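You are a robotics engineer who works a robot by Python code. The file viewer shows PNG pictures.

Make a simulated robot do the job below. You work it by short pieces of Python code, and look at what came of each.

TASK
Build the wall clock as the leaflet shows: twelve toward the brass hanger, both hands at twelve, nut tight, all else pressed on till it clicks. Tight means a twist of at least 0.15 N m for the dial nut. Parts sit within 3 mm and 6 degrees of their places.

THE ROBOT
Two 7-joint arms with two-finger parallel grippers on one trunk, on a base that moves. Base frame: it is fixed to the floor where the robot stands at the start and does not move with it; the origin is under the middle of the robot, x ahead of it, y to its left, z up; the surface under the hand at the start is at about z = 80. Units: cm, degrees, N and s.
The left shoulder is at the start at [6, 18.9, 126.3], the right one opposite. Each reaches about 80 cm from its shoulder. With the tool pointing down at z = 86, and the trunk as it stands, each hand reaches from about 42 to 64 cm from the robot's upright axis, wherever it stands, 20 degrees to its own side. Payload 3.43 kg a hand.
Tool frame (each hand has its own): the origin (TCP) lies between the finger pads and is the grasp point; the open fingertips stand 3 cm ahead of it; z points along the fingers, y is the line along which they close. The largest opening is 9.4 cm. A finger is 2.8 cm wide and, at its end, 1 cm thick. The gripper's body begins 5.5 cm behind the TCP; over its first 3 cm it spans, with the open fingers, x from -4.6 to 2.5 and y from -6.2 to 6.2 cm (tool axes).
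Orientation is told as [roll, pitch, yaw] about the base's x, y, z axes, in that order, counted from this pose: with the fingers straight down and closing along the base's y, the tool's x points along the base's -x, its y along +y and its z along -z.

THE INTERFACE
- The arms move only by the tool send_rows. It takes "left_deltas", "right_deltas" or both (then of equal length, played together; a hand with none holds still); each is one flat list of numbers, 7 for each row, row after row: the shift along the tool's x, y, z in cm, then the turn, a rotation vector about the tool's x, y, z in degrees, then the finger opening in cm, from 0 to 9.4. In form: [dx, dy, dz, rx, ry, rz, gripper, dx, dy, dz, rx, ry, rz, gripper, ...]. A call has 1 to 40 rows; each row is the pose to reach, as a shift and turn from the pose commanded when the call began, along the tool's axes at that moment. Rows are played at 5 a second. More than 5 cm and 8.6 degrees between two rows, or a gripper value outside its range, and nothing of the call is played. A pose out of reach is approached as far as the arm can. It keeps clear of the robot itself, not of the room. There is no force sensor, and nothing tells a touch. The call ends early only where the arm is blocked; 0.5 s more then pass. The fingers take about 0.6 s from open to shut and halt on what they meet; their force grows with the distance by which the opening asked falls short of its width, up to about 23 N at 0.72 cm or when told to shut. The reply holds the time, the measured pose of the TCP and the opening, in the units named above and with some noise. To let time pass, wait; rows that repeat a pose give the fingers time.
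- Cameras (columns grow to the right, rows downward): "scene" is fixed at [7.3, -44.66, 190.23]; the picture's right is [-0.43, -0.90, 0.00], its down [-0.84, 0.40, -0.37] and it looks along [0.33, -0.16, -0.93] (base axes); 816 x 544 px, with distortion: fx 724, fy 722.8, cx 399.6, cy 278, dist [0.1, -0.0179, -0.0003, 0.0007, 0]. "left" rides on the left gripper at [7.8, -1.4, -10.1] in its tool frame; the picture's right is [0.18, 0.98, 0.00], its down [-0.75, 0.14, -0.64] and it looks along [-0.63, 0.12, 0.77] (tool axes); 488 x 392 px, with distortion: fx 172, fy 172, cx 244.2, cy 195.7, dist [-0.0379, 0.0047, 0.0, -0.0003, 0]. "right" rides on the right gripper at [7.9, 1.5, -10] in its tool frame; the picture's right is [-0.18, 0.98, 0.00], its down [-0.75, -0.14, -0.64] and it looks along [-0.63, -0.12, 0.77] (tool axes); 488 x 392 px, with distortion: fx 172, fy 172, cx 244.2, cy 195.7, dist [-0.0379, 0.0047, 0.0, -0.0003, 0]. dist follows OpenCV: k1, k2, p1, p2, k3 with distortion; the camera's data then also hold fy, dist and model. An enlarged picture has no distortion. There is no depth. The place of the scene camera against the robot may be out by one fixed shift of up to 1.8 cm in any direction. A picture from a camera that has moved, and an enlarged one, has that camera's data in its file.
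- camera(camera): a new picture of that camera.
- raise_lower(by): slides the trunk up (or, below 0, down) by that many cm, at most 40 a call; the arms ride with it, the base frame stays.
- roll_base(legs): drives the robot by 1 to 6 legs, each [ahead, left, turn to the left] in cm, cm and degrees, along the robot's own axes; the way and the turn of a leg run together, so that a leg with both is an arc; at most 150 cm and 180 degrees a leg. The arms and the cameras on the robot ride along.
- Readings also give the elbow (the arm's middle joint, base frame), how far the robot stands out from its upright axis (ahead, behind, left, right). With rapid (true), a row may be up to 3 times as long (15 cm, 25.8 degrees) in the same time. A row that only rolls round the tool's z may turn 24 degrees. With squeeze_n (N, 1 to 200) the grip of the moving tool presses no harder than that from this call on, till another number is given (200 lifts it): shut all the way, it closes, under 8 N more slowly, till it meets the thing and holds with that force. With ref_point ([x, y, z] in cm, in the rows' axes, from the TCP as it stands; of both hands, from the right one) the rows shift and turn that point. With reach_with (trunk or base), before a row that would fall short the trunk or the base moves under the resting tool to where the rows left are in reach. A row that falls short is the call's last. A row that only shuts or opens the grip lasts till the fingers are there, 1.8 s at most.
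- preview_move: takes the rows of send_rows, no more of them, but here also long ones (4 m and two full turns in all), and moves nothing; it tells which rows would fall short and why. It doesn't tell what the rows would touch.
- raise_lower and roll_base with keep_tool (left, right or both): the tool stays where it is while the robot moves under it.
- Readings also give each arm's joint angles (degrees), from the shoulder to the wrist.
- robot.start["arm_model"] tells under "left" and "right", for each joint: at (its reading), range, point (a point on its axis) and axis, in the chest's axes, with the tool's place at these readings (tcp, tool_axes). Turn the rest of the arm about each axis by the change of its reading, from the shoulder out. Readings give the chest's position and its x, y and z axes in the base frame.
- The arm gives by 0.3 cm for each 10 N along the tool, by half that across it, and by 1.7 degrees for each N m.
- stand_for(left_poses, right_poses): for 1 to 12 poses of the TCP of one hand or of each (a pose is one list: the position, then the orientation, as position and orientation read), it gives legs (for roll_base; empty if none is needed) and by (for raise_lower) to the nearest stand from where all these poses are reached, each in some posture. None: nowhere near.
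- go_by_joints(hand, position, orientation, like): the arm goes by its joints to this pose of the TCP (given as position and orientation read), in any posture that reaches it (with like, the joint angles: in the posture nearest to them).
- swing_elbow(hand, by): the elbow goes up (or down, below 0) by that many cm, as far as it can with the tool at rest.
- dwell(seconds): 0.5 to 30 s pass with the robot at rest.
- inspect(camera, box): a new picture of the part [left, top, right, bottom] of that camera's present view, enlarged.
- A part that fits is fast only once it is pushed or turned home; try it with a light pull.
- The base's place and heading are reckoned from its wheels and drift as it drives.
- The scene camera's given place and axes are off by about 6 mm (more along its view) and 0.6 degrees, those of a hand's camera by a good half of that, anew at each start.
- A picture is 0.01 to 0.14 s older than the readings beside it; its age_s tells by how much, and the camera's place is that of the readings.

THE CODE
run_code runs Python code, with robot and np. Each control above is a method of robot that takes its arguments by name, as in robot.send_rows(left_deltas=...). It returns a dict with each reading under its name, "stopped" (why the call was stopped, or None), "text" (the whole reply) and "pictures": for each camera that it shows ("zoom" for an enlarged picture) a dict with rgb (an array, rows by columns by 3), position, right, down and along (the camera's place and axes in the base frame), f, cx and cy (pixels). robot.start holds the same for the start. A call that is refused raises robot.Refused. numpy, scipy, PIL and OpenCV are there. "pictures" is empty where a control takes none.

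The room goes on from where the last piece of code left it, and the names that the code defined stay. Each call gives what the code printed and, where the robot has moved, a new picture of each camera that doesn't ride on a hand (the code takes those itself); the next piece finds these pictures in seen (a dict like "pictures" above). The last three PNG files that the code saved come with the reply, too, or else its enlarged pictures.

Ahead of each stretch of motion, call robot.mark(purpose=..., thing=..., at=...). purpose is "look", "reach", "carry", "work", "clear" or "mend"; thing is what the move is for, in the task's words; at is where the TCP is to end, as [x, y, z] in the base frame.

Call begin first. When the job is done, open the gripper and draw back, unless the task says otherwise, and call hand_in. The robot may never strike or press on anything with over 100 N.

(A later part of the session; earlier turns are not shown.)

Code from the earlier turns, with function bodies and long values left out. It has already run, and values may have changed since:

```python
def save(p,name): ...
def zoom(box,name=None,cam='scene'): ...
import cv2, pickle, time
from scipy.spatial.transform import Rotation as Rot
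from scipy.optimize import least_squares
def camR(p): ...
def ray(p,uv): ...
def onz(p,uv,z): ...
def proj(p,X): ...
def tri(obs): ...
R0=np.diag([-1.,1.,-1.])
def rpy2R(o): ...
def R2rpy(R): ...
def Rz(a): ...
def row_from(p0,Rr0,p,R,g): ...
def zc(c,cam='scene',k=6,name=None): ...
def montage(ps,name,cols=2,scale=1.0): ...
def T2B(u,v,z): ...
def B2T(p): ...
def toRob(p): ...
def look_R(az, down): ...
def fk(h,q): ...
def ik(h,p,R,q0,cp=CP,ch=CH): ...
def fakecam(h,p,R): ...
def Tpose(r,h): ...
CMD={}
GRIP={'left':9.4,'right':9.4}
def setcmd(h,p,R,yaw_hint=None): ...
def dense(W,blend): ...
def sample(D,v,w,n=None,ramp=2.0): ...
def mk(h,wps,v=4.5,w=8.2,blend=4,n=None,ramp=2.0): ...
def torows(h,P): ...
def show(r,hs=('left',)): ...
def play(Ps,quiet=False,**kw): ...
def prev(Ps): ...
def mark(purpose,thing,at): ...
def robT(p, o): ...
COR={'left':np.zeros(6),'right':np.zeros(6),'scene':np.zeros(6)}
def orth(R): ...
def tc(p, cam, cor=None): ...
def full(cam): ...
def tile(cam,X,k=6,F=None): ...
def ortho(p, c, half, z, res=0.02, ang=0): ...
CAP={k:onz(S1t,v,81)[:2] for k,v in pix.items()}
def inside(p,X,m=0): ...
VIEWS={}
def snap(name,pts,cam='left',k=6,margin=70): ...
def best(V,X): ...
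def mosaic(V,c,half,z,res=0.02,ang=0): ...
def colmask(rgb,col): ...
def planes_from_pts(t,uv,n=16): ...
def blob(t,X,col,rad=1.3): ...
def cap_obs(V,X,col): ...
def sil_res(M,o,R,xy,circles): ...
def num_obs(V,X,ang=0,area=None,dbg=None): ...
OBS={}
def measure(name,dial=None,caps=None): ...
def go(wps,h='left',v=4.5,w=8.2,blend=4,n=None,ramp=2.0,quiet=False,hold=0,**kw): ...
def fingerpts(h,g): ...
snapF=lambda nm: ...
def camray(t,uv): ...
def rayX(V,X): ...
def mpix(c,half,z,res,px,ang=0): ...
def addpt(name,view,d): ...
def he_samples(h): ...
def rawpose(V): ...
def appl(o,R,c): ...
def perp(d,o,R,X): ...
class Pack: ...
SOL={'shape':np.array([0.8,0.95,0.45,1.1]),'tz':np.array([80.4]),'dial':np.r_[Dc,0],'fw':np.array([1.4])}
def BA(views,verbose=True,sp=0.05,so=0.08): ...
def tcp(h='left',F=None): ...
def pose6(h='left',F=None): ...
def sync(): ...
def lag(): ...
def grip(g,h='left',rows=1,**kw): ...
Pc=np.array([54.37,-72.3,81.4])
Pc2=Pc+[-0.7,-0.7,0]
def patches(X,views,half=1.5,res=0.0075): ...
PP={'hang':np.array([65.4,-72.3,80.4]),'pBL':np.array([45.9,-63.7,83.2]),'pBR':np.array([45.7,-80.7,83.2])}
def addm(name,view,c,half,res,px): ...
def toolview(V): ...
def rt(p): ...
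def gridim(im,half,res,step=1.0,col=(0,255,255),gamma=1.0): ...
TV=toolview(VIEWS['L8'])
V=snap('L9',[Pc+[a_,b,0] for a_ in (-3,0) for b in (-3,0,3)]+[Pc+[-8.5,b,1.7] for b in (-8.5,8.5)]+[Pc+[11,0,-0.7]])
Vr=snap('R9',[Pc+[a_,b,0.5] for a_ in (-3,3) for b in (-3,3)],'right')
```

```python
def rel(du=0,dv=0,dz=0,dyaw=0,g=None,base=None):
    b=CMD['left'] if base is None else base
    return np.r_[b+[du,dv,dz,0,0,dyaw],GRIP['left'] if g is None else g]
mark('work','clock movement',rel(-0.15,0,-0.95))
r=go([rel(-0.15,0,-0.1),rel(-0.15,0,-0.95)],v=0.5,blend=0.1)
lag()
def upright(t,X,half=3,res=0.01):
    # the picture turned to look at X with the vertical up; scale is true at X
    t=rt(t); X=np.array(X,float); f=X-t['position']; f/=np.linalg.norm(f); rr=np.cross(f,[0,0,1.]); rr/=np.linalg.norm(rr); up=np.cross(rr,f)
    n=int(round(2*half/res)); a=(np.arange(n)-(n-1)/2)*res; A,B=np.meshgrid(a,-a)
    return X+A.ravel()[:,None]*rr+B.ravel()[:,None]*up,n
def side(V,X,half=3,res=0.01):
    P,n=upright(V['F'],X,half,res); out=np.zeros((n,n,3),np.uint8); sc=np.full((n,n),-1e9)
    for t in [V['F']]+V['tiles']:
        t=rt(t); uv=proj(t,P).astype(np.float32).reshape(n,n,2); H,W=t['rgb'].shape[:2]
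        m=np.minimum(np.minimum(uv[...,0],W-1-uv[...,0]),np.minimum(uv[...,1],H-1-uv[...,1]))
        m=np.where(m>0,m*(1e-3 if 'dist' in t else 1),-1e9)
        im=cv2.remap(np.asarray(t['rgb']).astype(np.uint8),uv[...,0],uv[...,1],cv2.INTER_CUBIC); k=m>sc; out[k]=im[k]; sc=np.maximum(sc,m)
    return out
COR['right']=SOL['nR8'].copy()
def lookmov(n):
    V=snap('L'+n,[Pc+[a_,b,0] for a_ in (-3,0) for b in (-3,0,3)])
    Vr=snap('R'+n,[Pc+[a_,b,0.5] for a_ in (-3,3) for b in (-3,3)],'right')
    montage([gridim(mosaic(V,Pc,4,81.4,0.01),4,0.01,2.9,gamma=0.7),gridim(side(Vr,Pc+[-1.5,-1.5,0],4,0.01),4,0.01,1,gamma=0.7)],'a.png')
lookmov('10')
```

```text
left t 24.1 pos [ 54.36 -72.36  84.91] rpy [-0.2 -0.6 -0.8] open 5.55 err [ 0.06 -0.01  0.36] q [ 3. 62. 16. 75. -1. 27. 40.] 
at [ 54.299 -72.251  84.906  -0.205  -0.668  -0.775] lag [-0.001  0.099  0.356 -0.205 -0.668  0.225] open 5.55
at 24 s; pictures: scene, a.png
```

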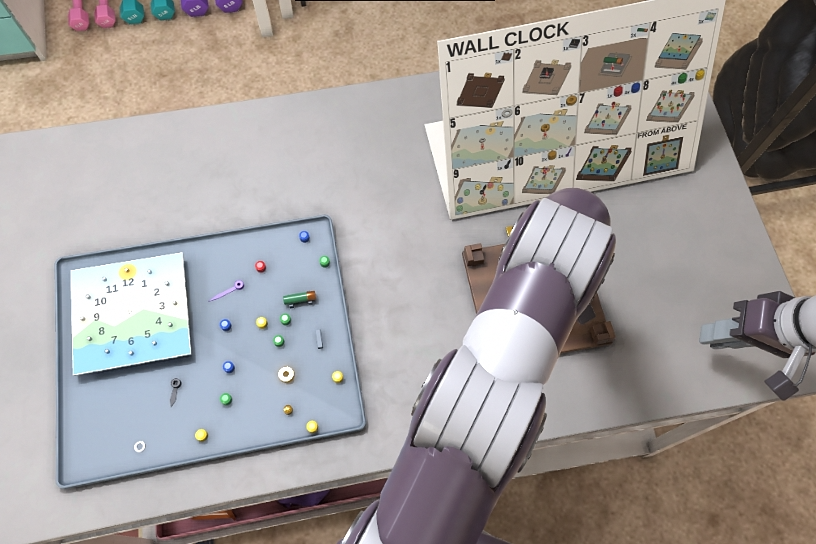

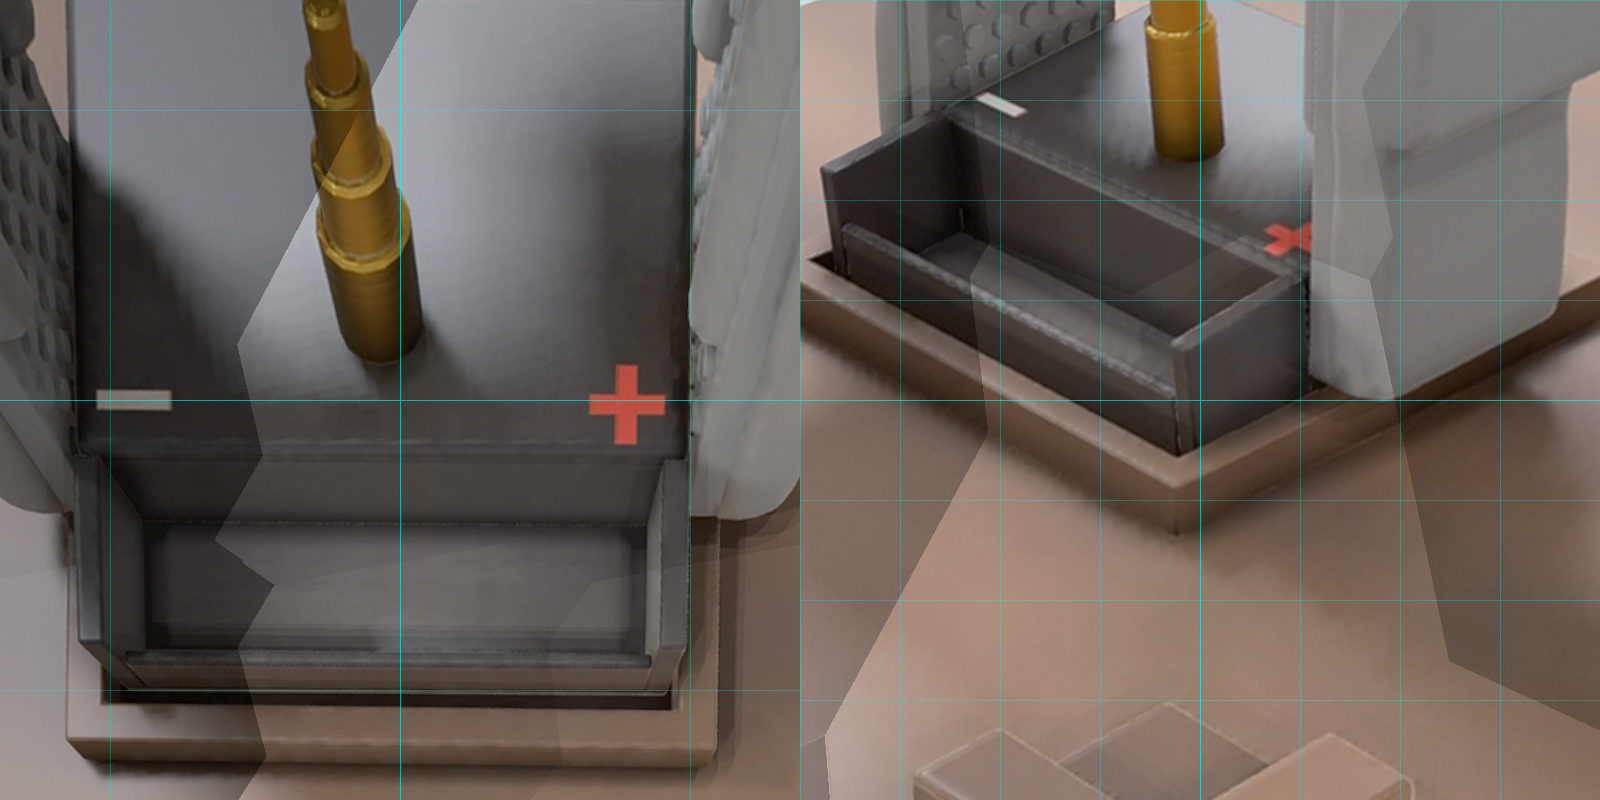

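```python
mark('work','clock movement',rel(0,0,-0.3))
r=go([rel(0,0,-0.3)],v=0.3)
lag(); lookmov('11')
```

```text
left t 25.1 pos [ 54.38 -72.38  84.89] rpy [-0.2 -0.3 -0.7] open 5.52 err [ 0.08 -0.03  0.64] q [ 3. 62. 16. 74. -0. 27. 39.] 
at [ 54.426 -72.305  85.053  -0.195  -0.425  -0.833] lag [ 0.126  0.045  0.803 -0.195 -0.425  0.167] open 5.52
at 25 s; pictures: scene, a.png
```

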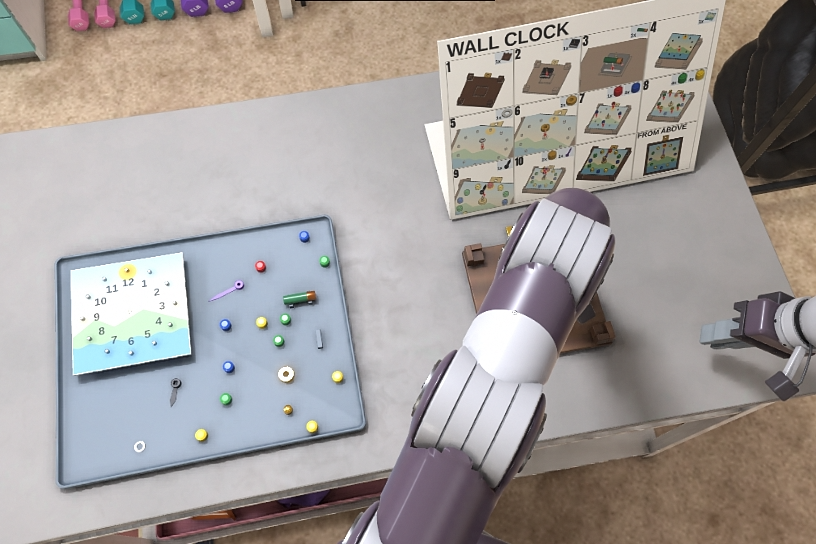

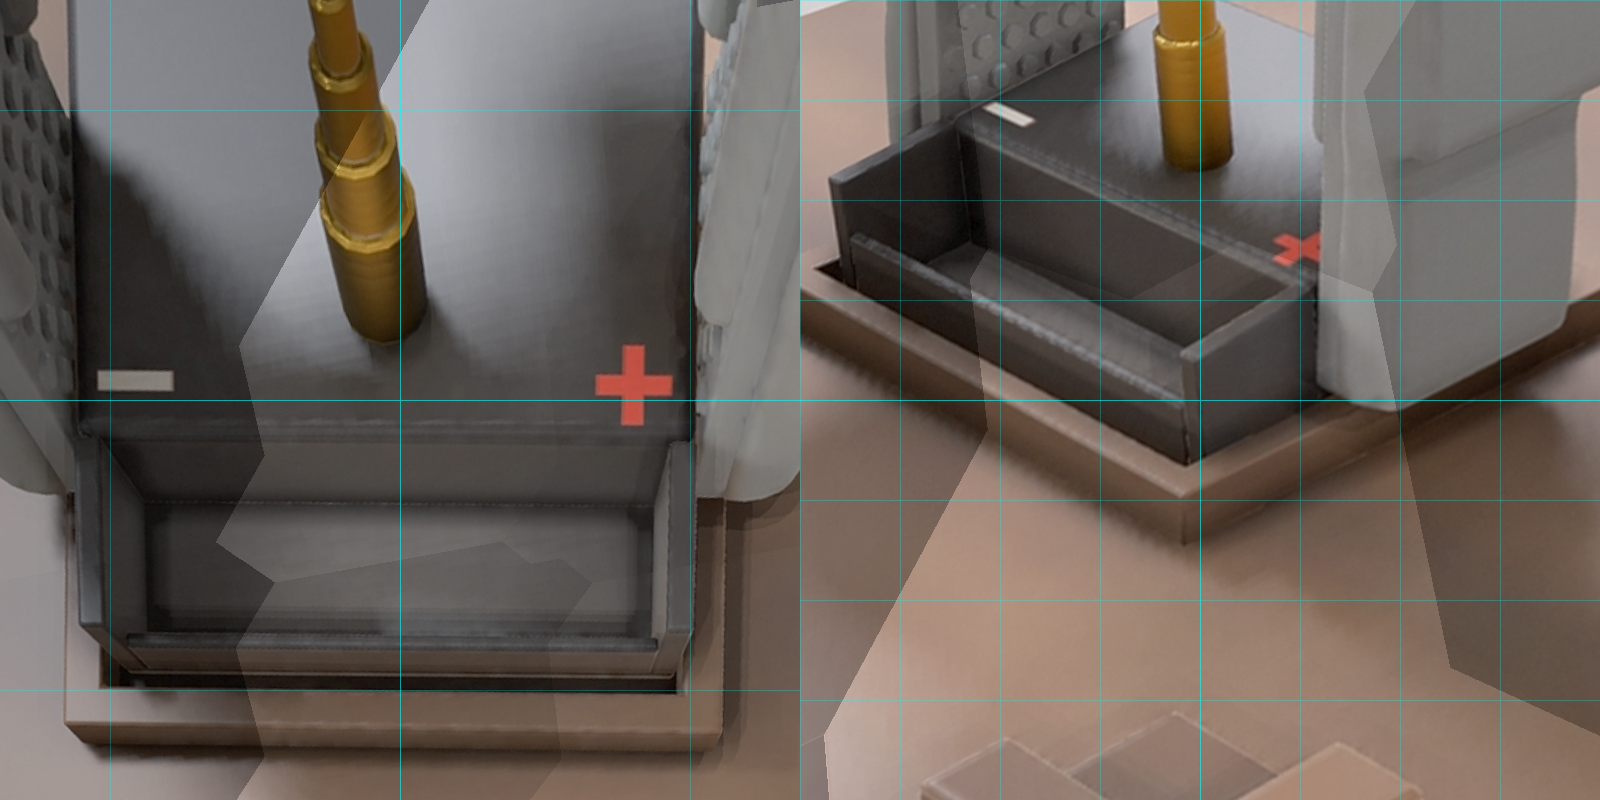

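```python
RAW_R=dict(VIEWS['R8']['F']['raw'])
_tc=tc
def tc(p,cam,cor=None):
    if cam=='right' and RFIX:
        p=dict(p); p.update({k:RAW_R[k] for k in ('position','right','down','along')})
    return _tc(p,cam,cor)
RFIX=True
def rside(X,half=4,res=0.01,name=None):
    X=np.array(X,float); F=full('right'); P,n=upright(F,X,half*0.75,half*0.75)
    f=X-F['position']; f/=np.linalg.norm(f); rr=np.cross(f,[0,0,1.]); rr/=np.linalg.norm(rr); up=np.cross(rr,f)
    pts=[X]+[X+a*half*0.8*rr+b*half*0.8*up for a in (-1,1) for b in (-1,1)]
    V=snap(name or 'Rtmp',pts,'right',margin=25); return side(V,X,half,res)
A=rside(Pc+[-1.5,-1.5,0])
mark('work','clock movement',rel(0,0,0.95))
r=go([rel(0,0,0.95)],v=0.5)
lag()
B=rside(Pc+[-1.5,-1.5,0])
montage([gridim(A,4,0.01,1,gamma=0.7),gridim(B,4,0.01,1,gamma=0.7)],'a.png')
```

```text
left t 26.5 pos [ 54.44 -72.36  85.06] rpy [-0.2 -0.2 -0.8] open 5.52 err [ 0.14 -0.01 -0.14] q [ 3. 61. 16. 75.  0. 27. 38.] 
at [ 54.269 -72.285  84.946  -0.264  -0.168  -0.841] lag [-0.031  0.065 -0.254 -0.264 -0.168  0.159] open 5.52
at 27 s; pictures: scene, a.png
```

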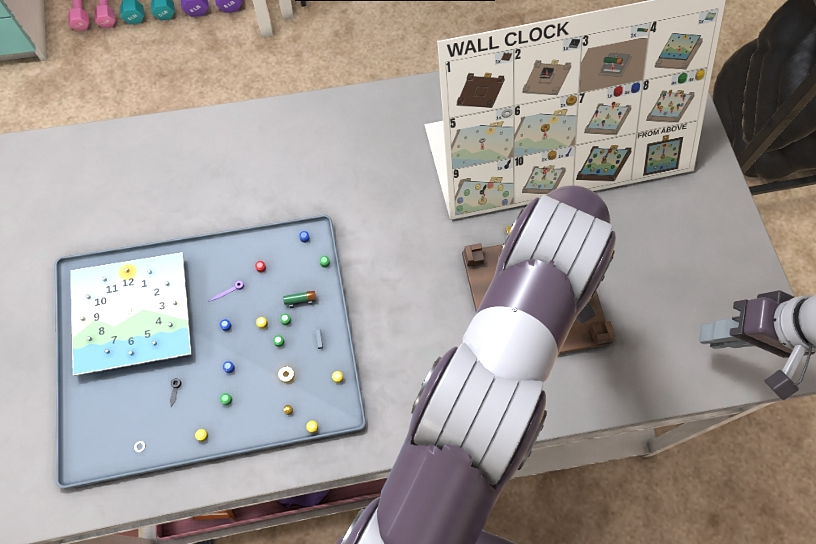

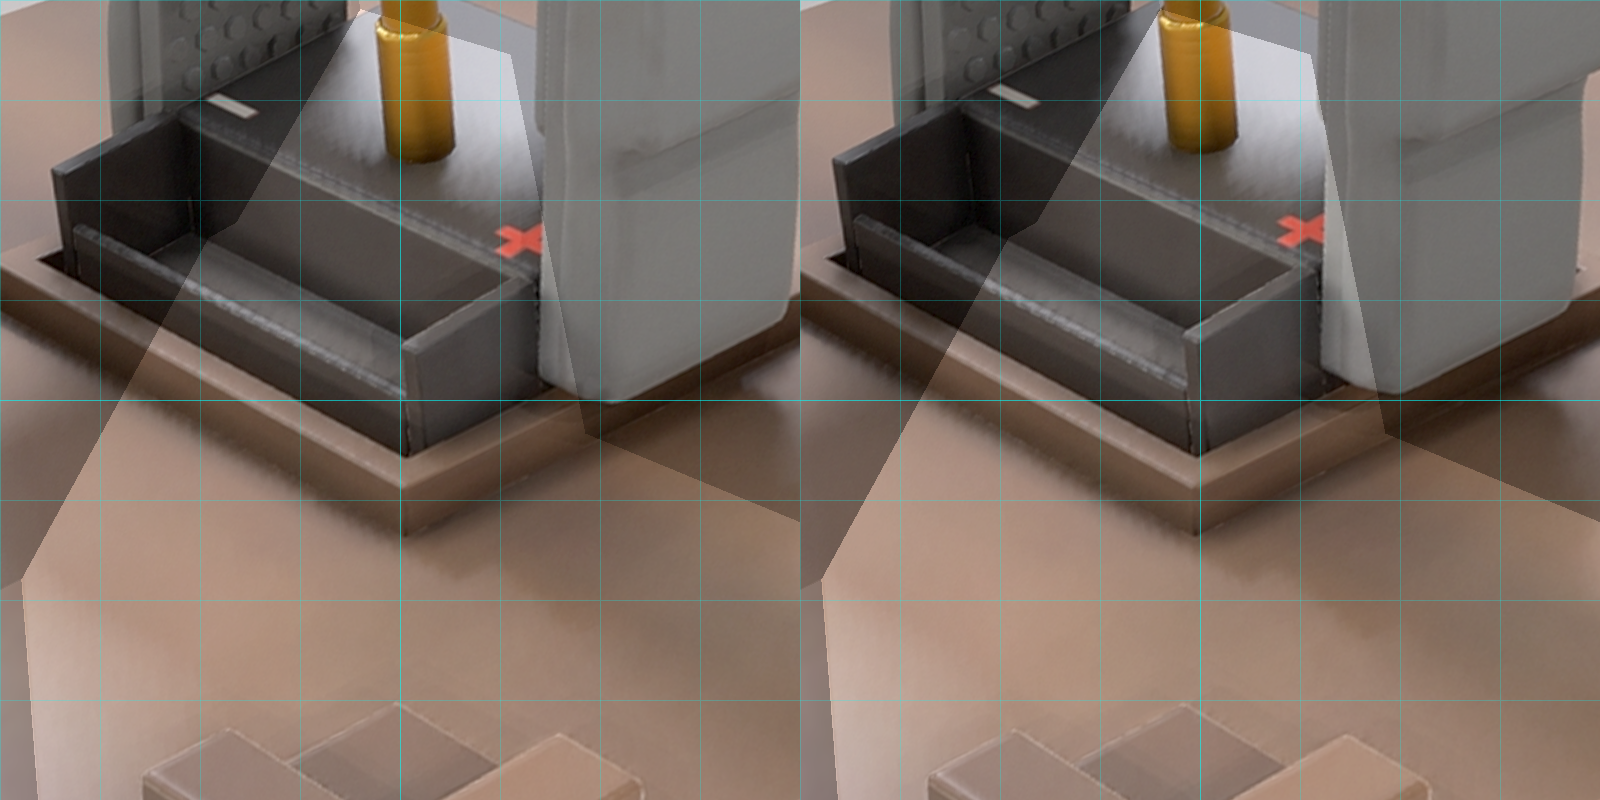

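```python
mark('work','clock movement',rel(0,0,0.2))
r=go([rel(0,0,0.2)],v=0.5)
lag()
C=rside(Pc+[-1.5,-1.5,0])
montage([gridim(B,4,0.01,1,gamma=0.7),gridim(C,4,0.01,1,gamma=0.7)],'a.png')
```

```text
left t 27.4 pos [ 54.36 -72.31  85.19] rpy [-0.2 -0.2 -0.8] open 5.52 err [ 0.06  0.04 -0.21] q [ 3. 61. 16. 75.  0. 27. 38.] 
at [ 54.284 -72.268  85.326  -0.231  -0.084  -0.746] lag [-0.016  0.082 -0.074 -0.231 -0.084  0.254] open 5.52
at 27 s; pictures: scene, a.png
```

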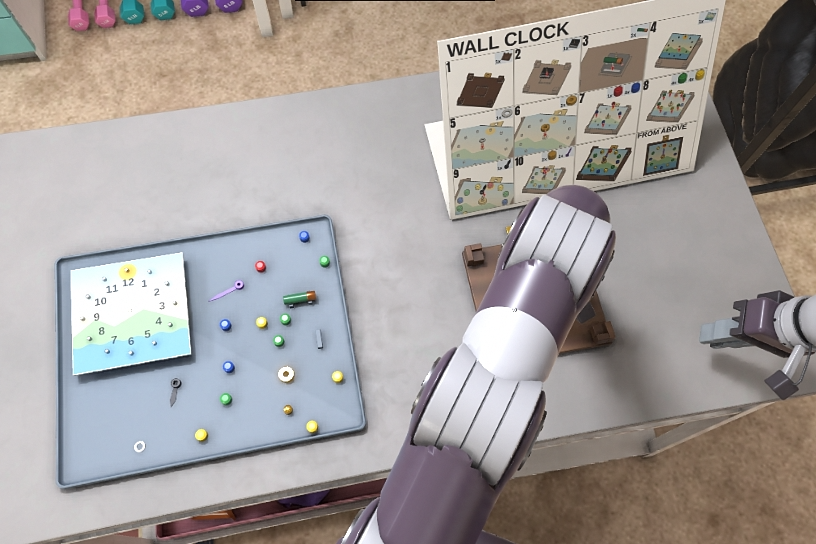

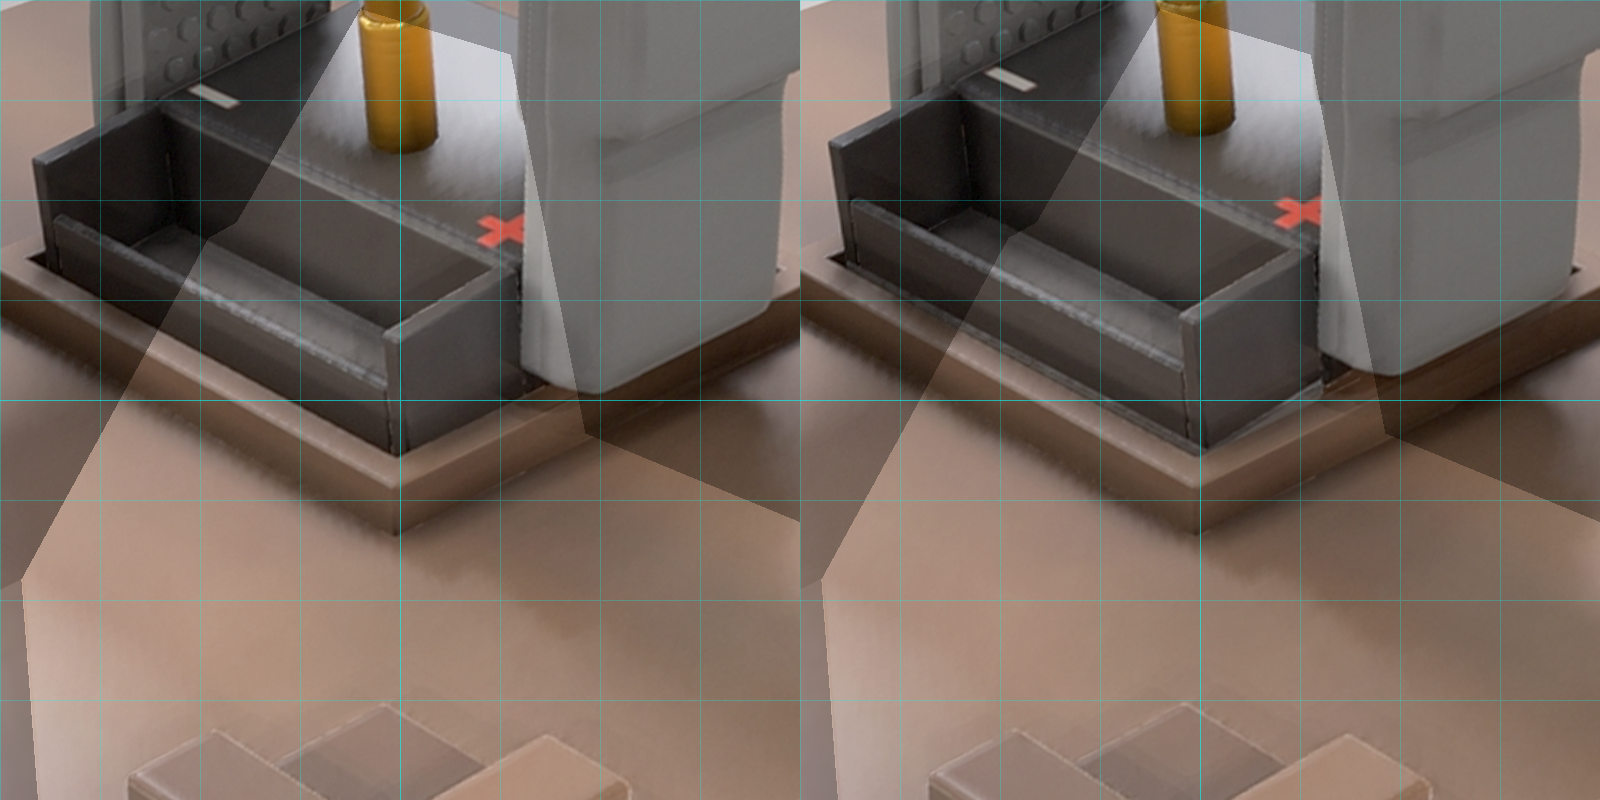

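```python
X0=Pc+[-1.5,-1.5,0]
def sidepix(F,X,half,res,px):
    P,n=upright(F,X,half,res); f=X-F['position']; f/=np.linalg.norm(f); rr=np.cross(f,[0,0,1.]); rr/=np.linalg.norm(rr); up=np.cross(rr,f)
    Q=X+(px[0]-(n-1)/2)*res*rr-(px[1]-(n-1)/2)*res*up; d=Q-F['position']; return d/np.linalg.norm(d)
def zat(F,d,xy):
    o=F['position']; s=(np.array(xy)-o[:2])@d[:2]/(d[:2]@d[:2]); return o+s*d
Fr=full('right'); print(Fr['position'])
X1=np.array([51.6,-75.1,81.7])
big=rside(X1,1.5,0.003)
big9=side(VIEWS['R9'],X1,1.5,0.003); big11=side(VIEWS['R11'],X1,1.5,0.003)
montage([gridim(i,1.5,0.003,0.5,gamma=0.6) for i in (big,big11)],'a.png',scale=0.8)
montage([gridim(big9,1.5,0.003,0.5,gamma=0.6)],'b.png',cols=1,scale=0.8)
f=X1-Fr['position']; print('elev',np.degrees(np.arcsin(-f[2]/np.linalg.norm(f))),'az',np.degrees(np.arctan2(f[1],f[0])))
```

```text
[ 32.914 -93.495  97.646]
elev 31.30506658059552 az 44.55064581856504
at 27 s; pictures: a.png, b.png
```

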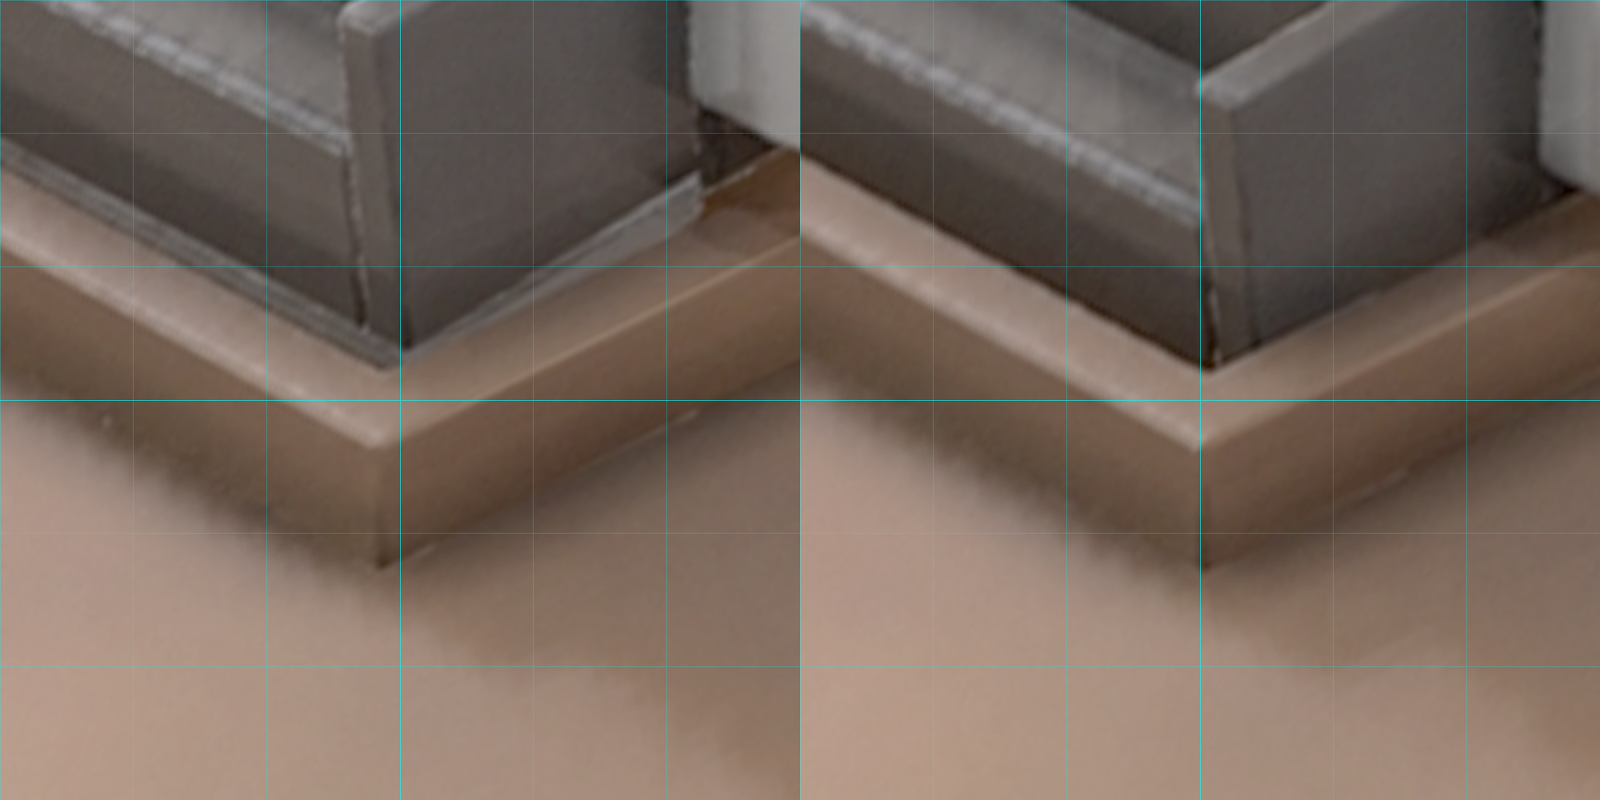

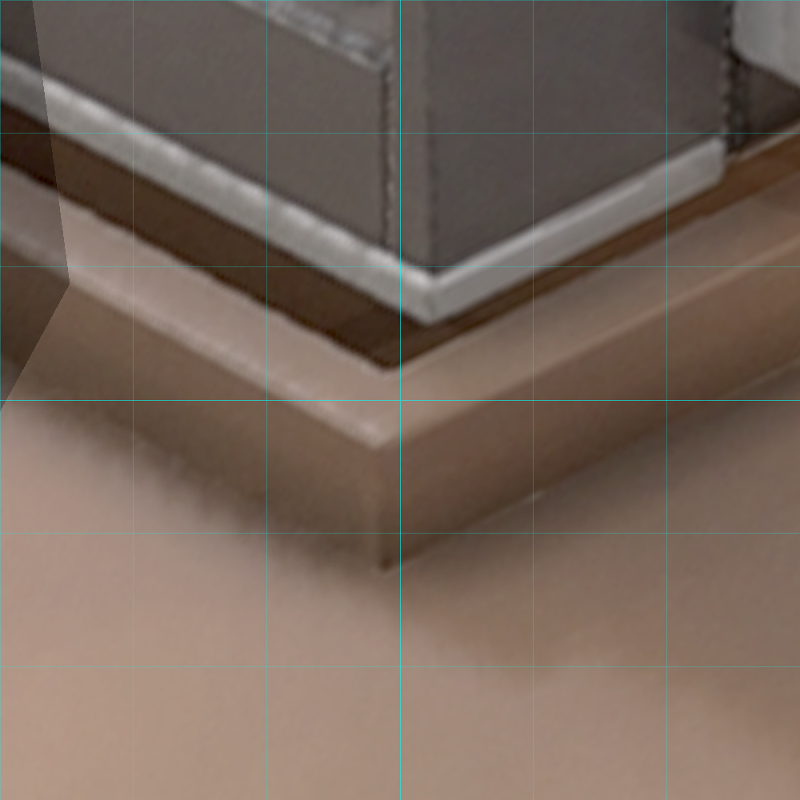

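```python
mark('mend','clock movement',rel(-0.03,0.0,0.9))
r=go([rel(-0.03,0.0,0.9)],v=0.8)
lag()
p,R=tcp()
V=snap('L12',[Pc+[a_,b,0] for a_ in (-3,0) for b in (-3,0,3)]+[p+R@[0,0,-1.5],p+R@[0,0,1]]+[p+R@[-2.8,b,2] for b in (-2.8,2.8)],margin=40)
TV=toolview(V)
montage([gridim(mosaic(V,Pc,4,81.4,0.01),4,0.01,2.9,gamma=0.7),gridim(mosaic(TV,[0,0],4,-2.15,0.01),4,0.01,2.8,gamma=0.6)],'a.png')
montage([gridim(rside(Pc+[0,0,1.5],5,0.008,'R12'),5,0.008,1,gamma=0.7)],'b.png',cols=1)
```

```text
left t 28.5 pos [ 54.4  -72.35  86.24] rpy [-0.2 -0.2 -0.8] open 5.52 err [ 0.13  0.   -0.06] q [ 3. 59. 16. 76.  0. 28. 38.] 
at [ 54.322 -72.301  86.325  -0.298  -0.163  -0.867] lag [ 0.052  0.049  0.025 -0.298 -0.163  0.133] open 5.52
at 29 s; pictures: scene, a.png, b.png
```

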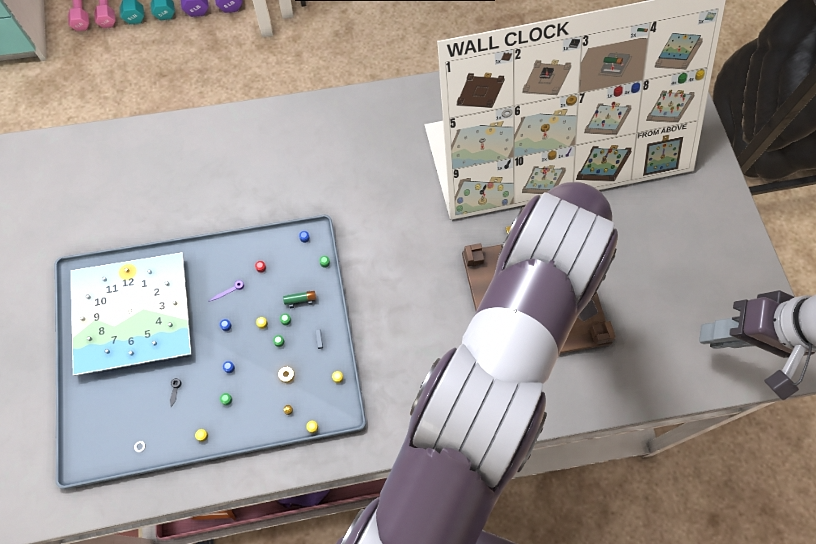

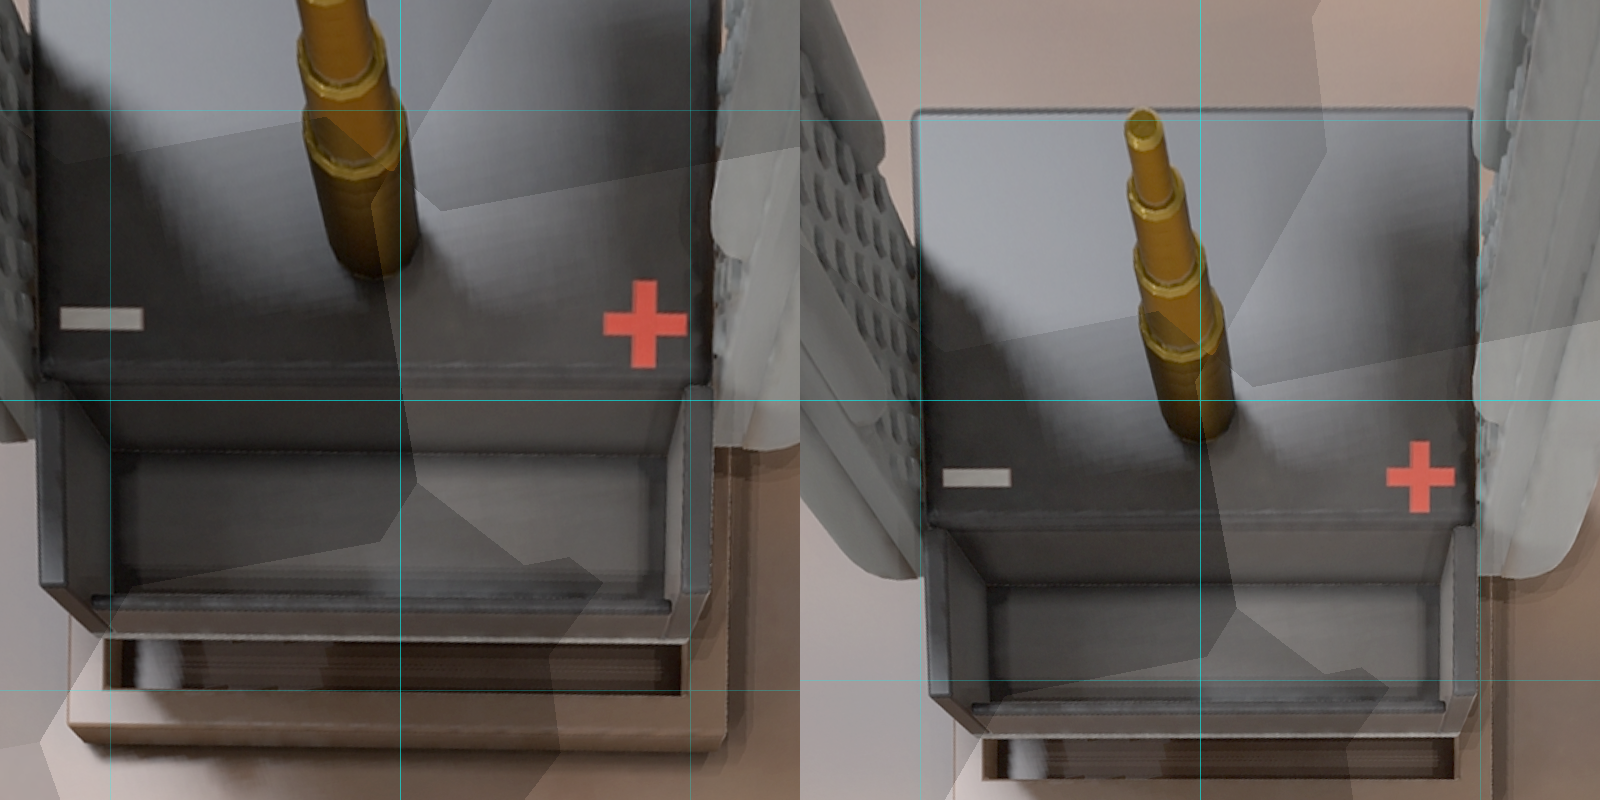

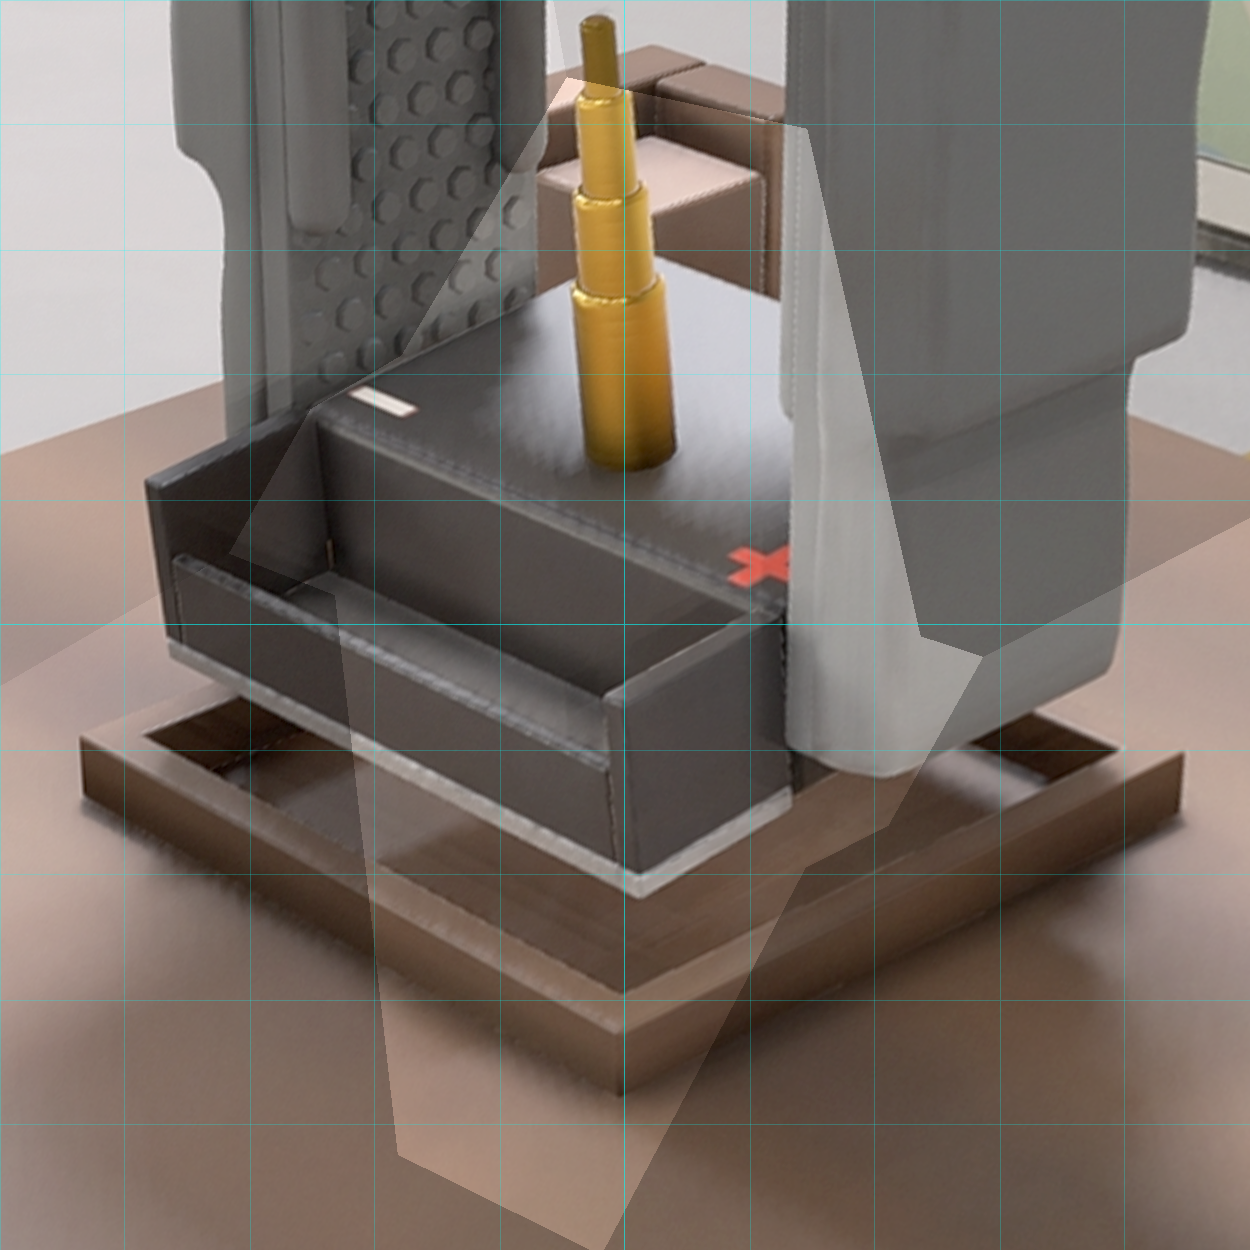

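```python
def srayc(V,X,half,res,px):
    F=rt(V['F']); return camR(F).T@sidepix(F,np.array(X,float),half,res,px)
PL_C=np.array([54.39,-72.36,81.4]); PL_A=-0.85
def plate(x): return PL_C+Rz(PL_A)@np.array(x,float)
def rigid_fit(obs,x0,cams,sig=0.02,extra=None):
    # obs: (view, ray, point, moving?) ; cams: view -> (sigma cm, sigma deg)
    vs=list(cams); base={v:(rt(VIEWS[v]['F'])['position'],camR(rt(VIEWS[v]['F']))) for v in vs}
    def f(x):
        R=Rot.from_euler('xyz',x[3:6],degrees=True).as_matrix(); out=[]
        pose={v:appl(*base[v],x[6+6*i:12+6*i]) for i,v in enumerate(vs)}
        for v,d,X,mov in obs: out.append(perp(d,*pose[v],x[:3]+R@np.array(X,float) if mov else np.array(X,float))/sig)
        for i,v in enumerate(vs): out.append(x[6+6*i:12+6*i]/np.repeat(cams[v],3))
        if extra: out.append(extra(x))
        return np.concatenate(out)
    s=least_squares(f,np.r_[x0,np.zeros(6*len(vs))],loss='soft_l1',f_scale=2)
    sd=np.sqrt(np.diag(np.linalg.inv(s.jac.T@s.jac)))
    print('pose',s.x[:6],'+-',sd[:6].round(2)); 
    for i,v in enumerate(vs): print(' ',v,s.x[6+6*i:12+6*i])
    print('  res',(s.fun[:2*len(obs)]*sig).reshape(-1,2).round(2).tolist())
    return s.x
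Xs=Pc+[0,0,1.5]; VR=VIEWS['R12']; VL=VIEWS['L12']
rr_=lambda px:srayc(VR,Xs,5,0.008,px); ll_=lambda px:rayX(VL,mpix(Pc,4,81.4,0.01,px))
tvF=TV['F']; dtip=camR(tvF).T@(mpix([0,0],4,-2.15,0.01,(343,128))-tvF['position']); dtip/=np.linalg.norm(dtip)
obs=[('R12',rr_((143,736)),plate([-2.9,2.9,0]),0),('R12',rr_((622,995)),plate([-2.9,-2.9,0]),0),('R12',rr_((1124,748)),plate([2.9,-2.9,0]),0),
('R12',rr_((80,738)),plate([-3.25,3.25,0]),0),('R12',rr_((620,1031)),plate([-3.25,-3.25,0]),0),('R12',rr_((1185,753)),plate([3.25,-3.25,0]),0),
('R12',rr_((655,137)),plate([8.55,8.55,1.0]),0),
('L12',ll_((103,688)),plate([-2.9,2.9,0]),0),('L12',ll_((682,696)),plate([-2.9,-2.9,0]),0),
('R12',rr_((169,656)),[-2.8,2.8,-1.6],1),('R12',rr_((639,899)),[-2.8,-2.8,-1.6],1),('R12',rr_((767,565)),[-.72,-2.215,0],1),('R12',rr_((383,402)),[-.72,2.215,0],1),
('R12',rr_((631,447)),[0,0,0],1),('R12',rr_((597,24)),[0,0,3.6],1),
('L12',ll_((645,324)),[-.72,-2.215,0],1),('L12',ll_((101.5,319)),[-.72,2.215,0],1),('L12',dtip,[0,0,3.6],1),('L12',ll_((95,636)),[-2.8,2.8,-1.6],1),('L12',ll_((688,644)),[-2.8,-2.8,-1.6],1)]
x=rigid_fit(obs,[54.3,-72.3,84.1,0,-5,-1],{'L12':(0.08,0.1),'R12':(0.5,0.7)})
```

```text
pose [ 54.342 -72.39   84.092  -0.575  -5.575  -0.773] +- [0.02 0.02 0.02 0.25 0.39 0.25]
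  L12 [-0.087 -0.03   0.098 -0.031 -0.028 -0.004]
  R12 [-0.687  0.396 -0.115  0.212  0.322 -0.626]
  res [[0.01, -0.03], [-0.03, -0.02], [-0.01, 0.02], [0.01, 0.01], [-0.03, -0.01], [0.02, 0.03], [-0.0, -0.01], [0.02, 0.02], [-0.02, 0.01], [0.06, 0.02], [0.08, 0.04], [-0.0, -0.01], [-0.02, -0.01], [-0.01, -0.0], [-0.02, -0.02], [0.0, -0.02], [-0.02, -0.02], [0.0, -0.02], [0.01, 0.01], [-0.01, 0.02]]
at 29 s; pictures: none, as the robot has not moved
```

```python
t=rel(0.26,0.03,-0.8); t[4]+=5.6; t[3]+=0.4
mark('mend','clock movement',t)
r=go([t],v=0.8,w=3)
lag()
p,R=tcp()
V=snap('L13',[Pc+[a_,b,0] for a_ in (-3,0) for b in (-3,0,3)]+[p+R@[0,0,-1.5],p+R@[0,0,1]],margin=40)
montage([gridim(mosaic(V,Pc+[1,0,0],5,81.4,0.008),5,0.008,1,gamma=0.7)],'a.png',cols=1)
montage([gridim(rside(Pc+[0,0,1.5],5,0.008,'R13'),5,0.008,1,gamma=0.7)],'b.png',cols=1)
```

```text
left t 29.8 pos [ 54.64 -72.23  85.39] rpy [ 0.2  5.5 -0.8] open 5.52 err [ 0.11  0.09 -0.11] q [ 5. 64. 14. 71.  5. 36. 33.] 
at [ 54.558 -72.334  85.396   0.133   5.493  -0.844] lag [ 0.028 -0.014 -0.104 -0.267 -0.107  0.156] open 5.52
at 30 s; pictures: scene, a.png, b.png
```

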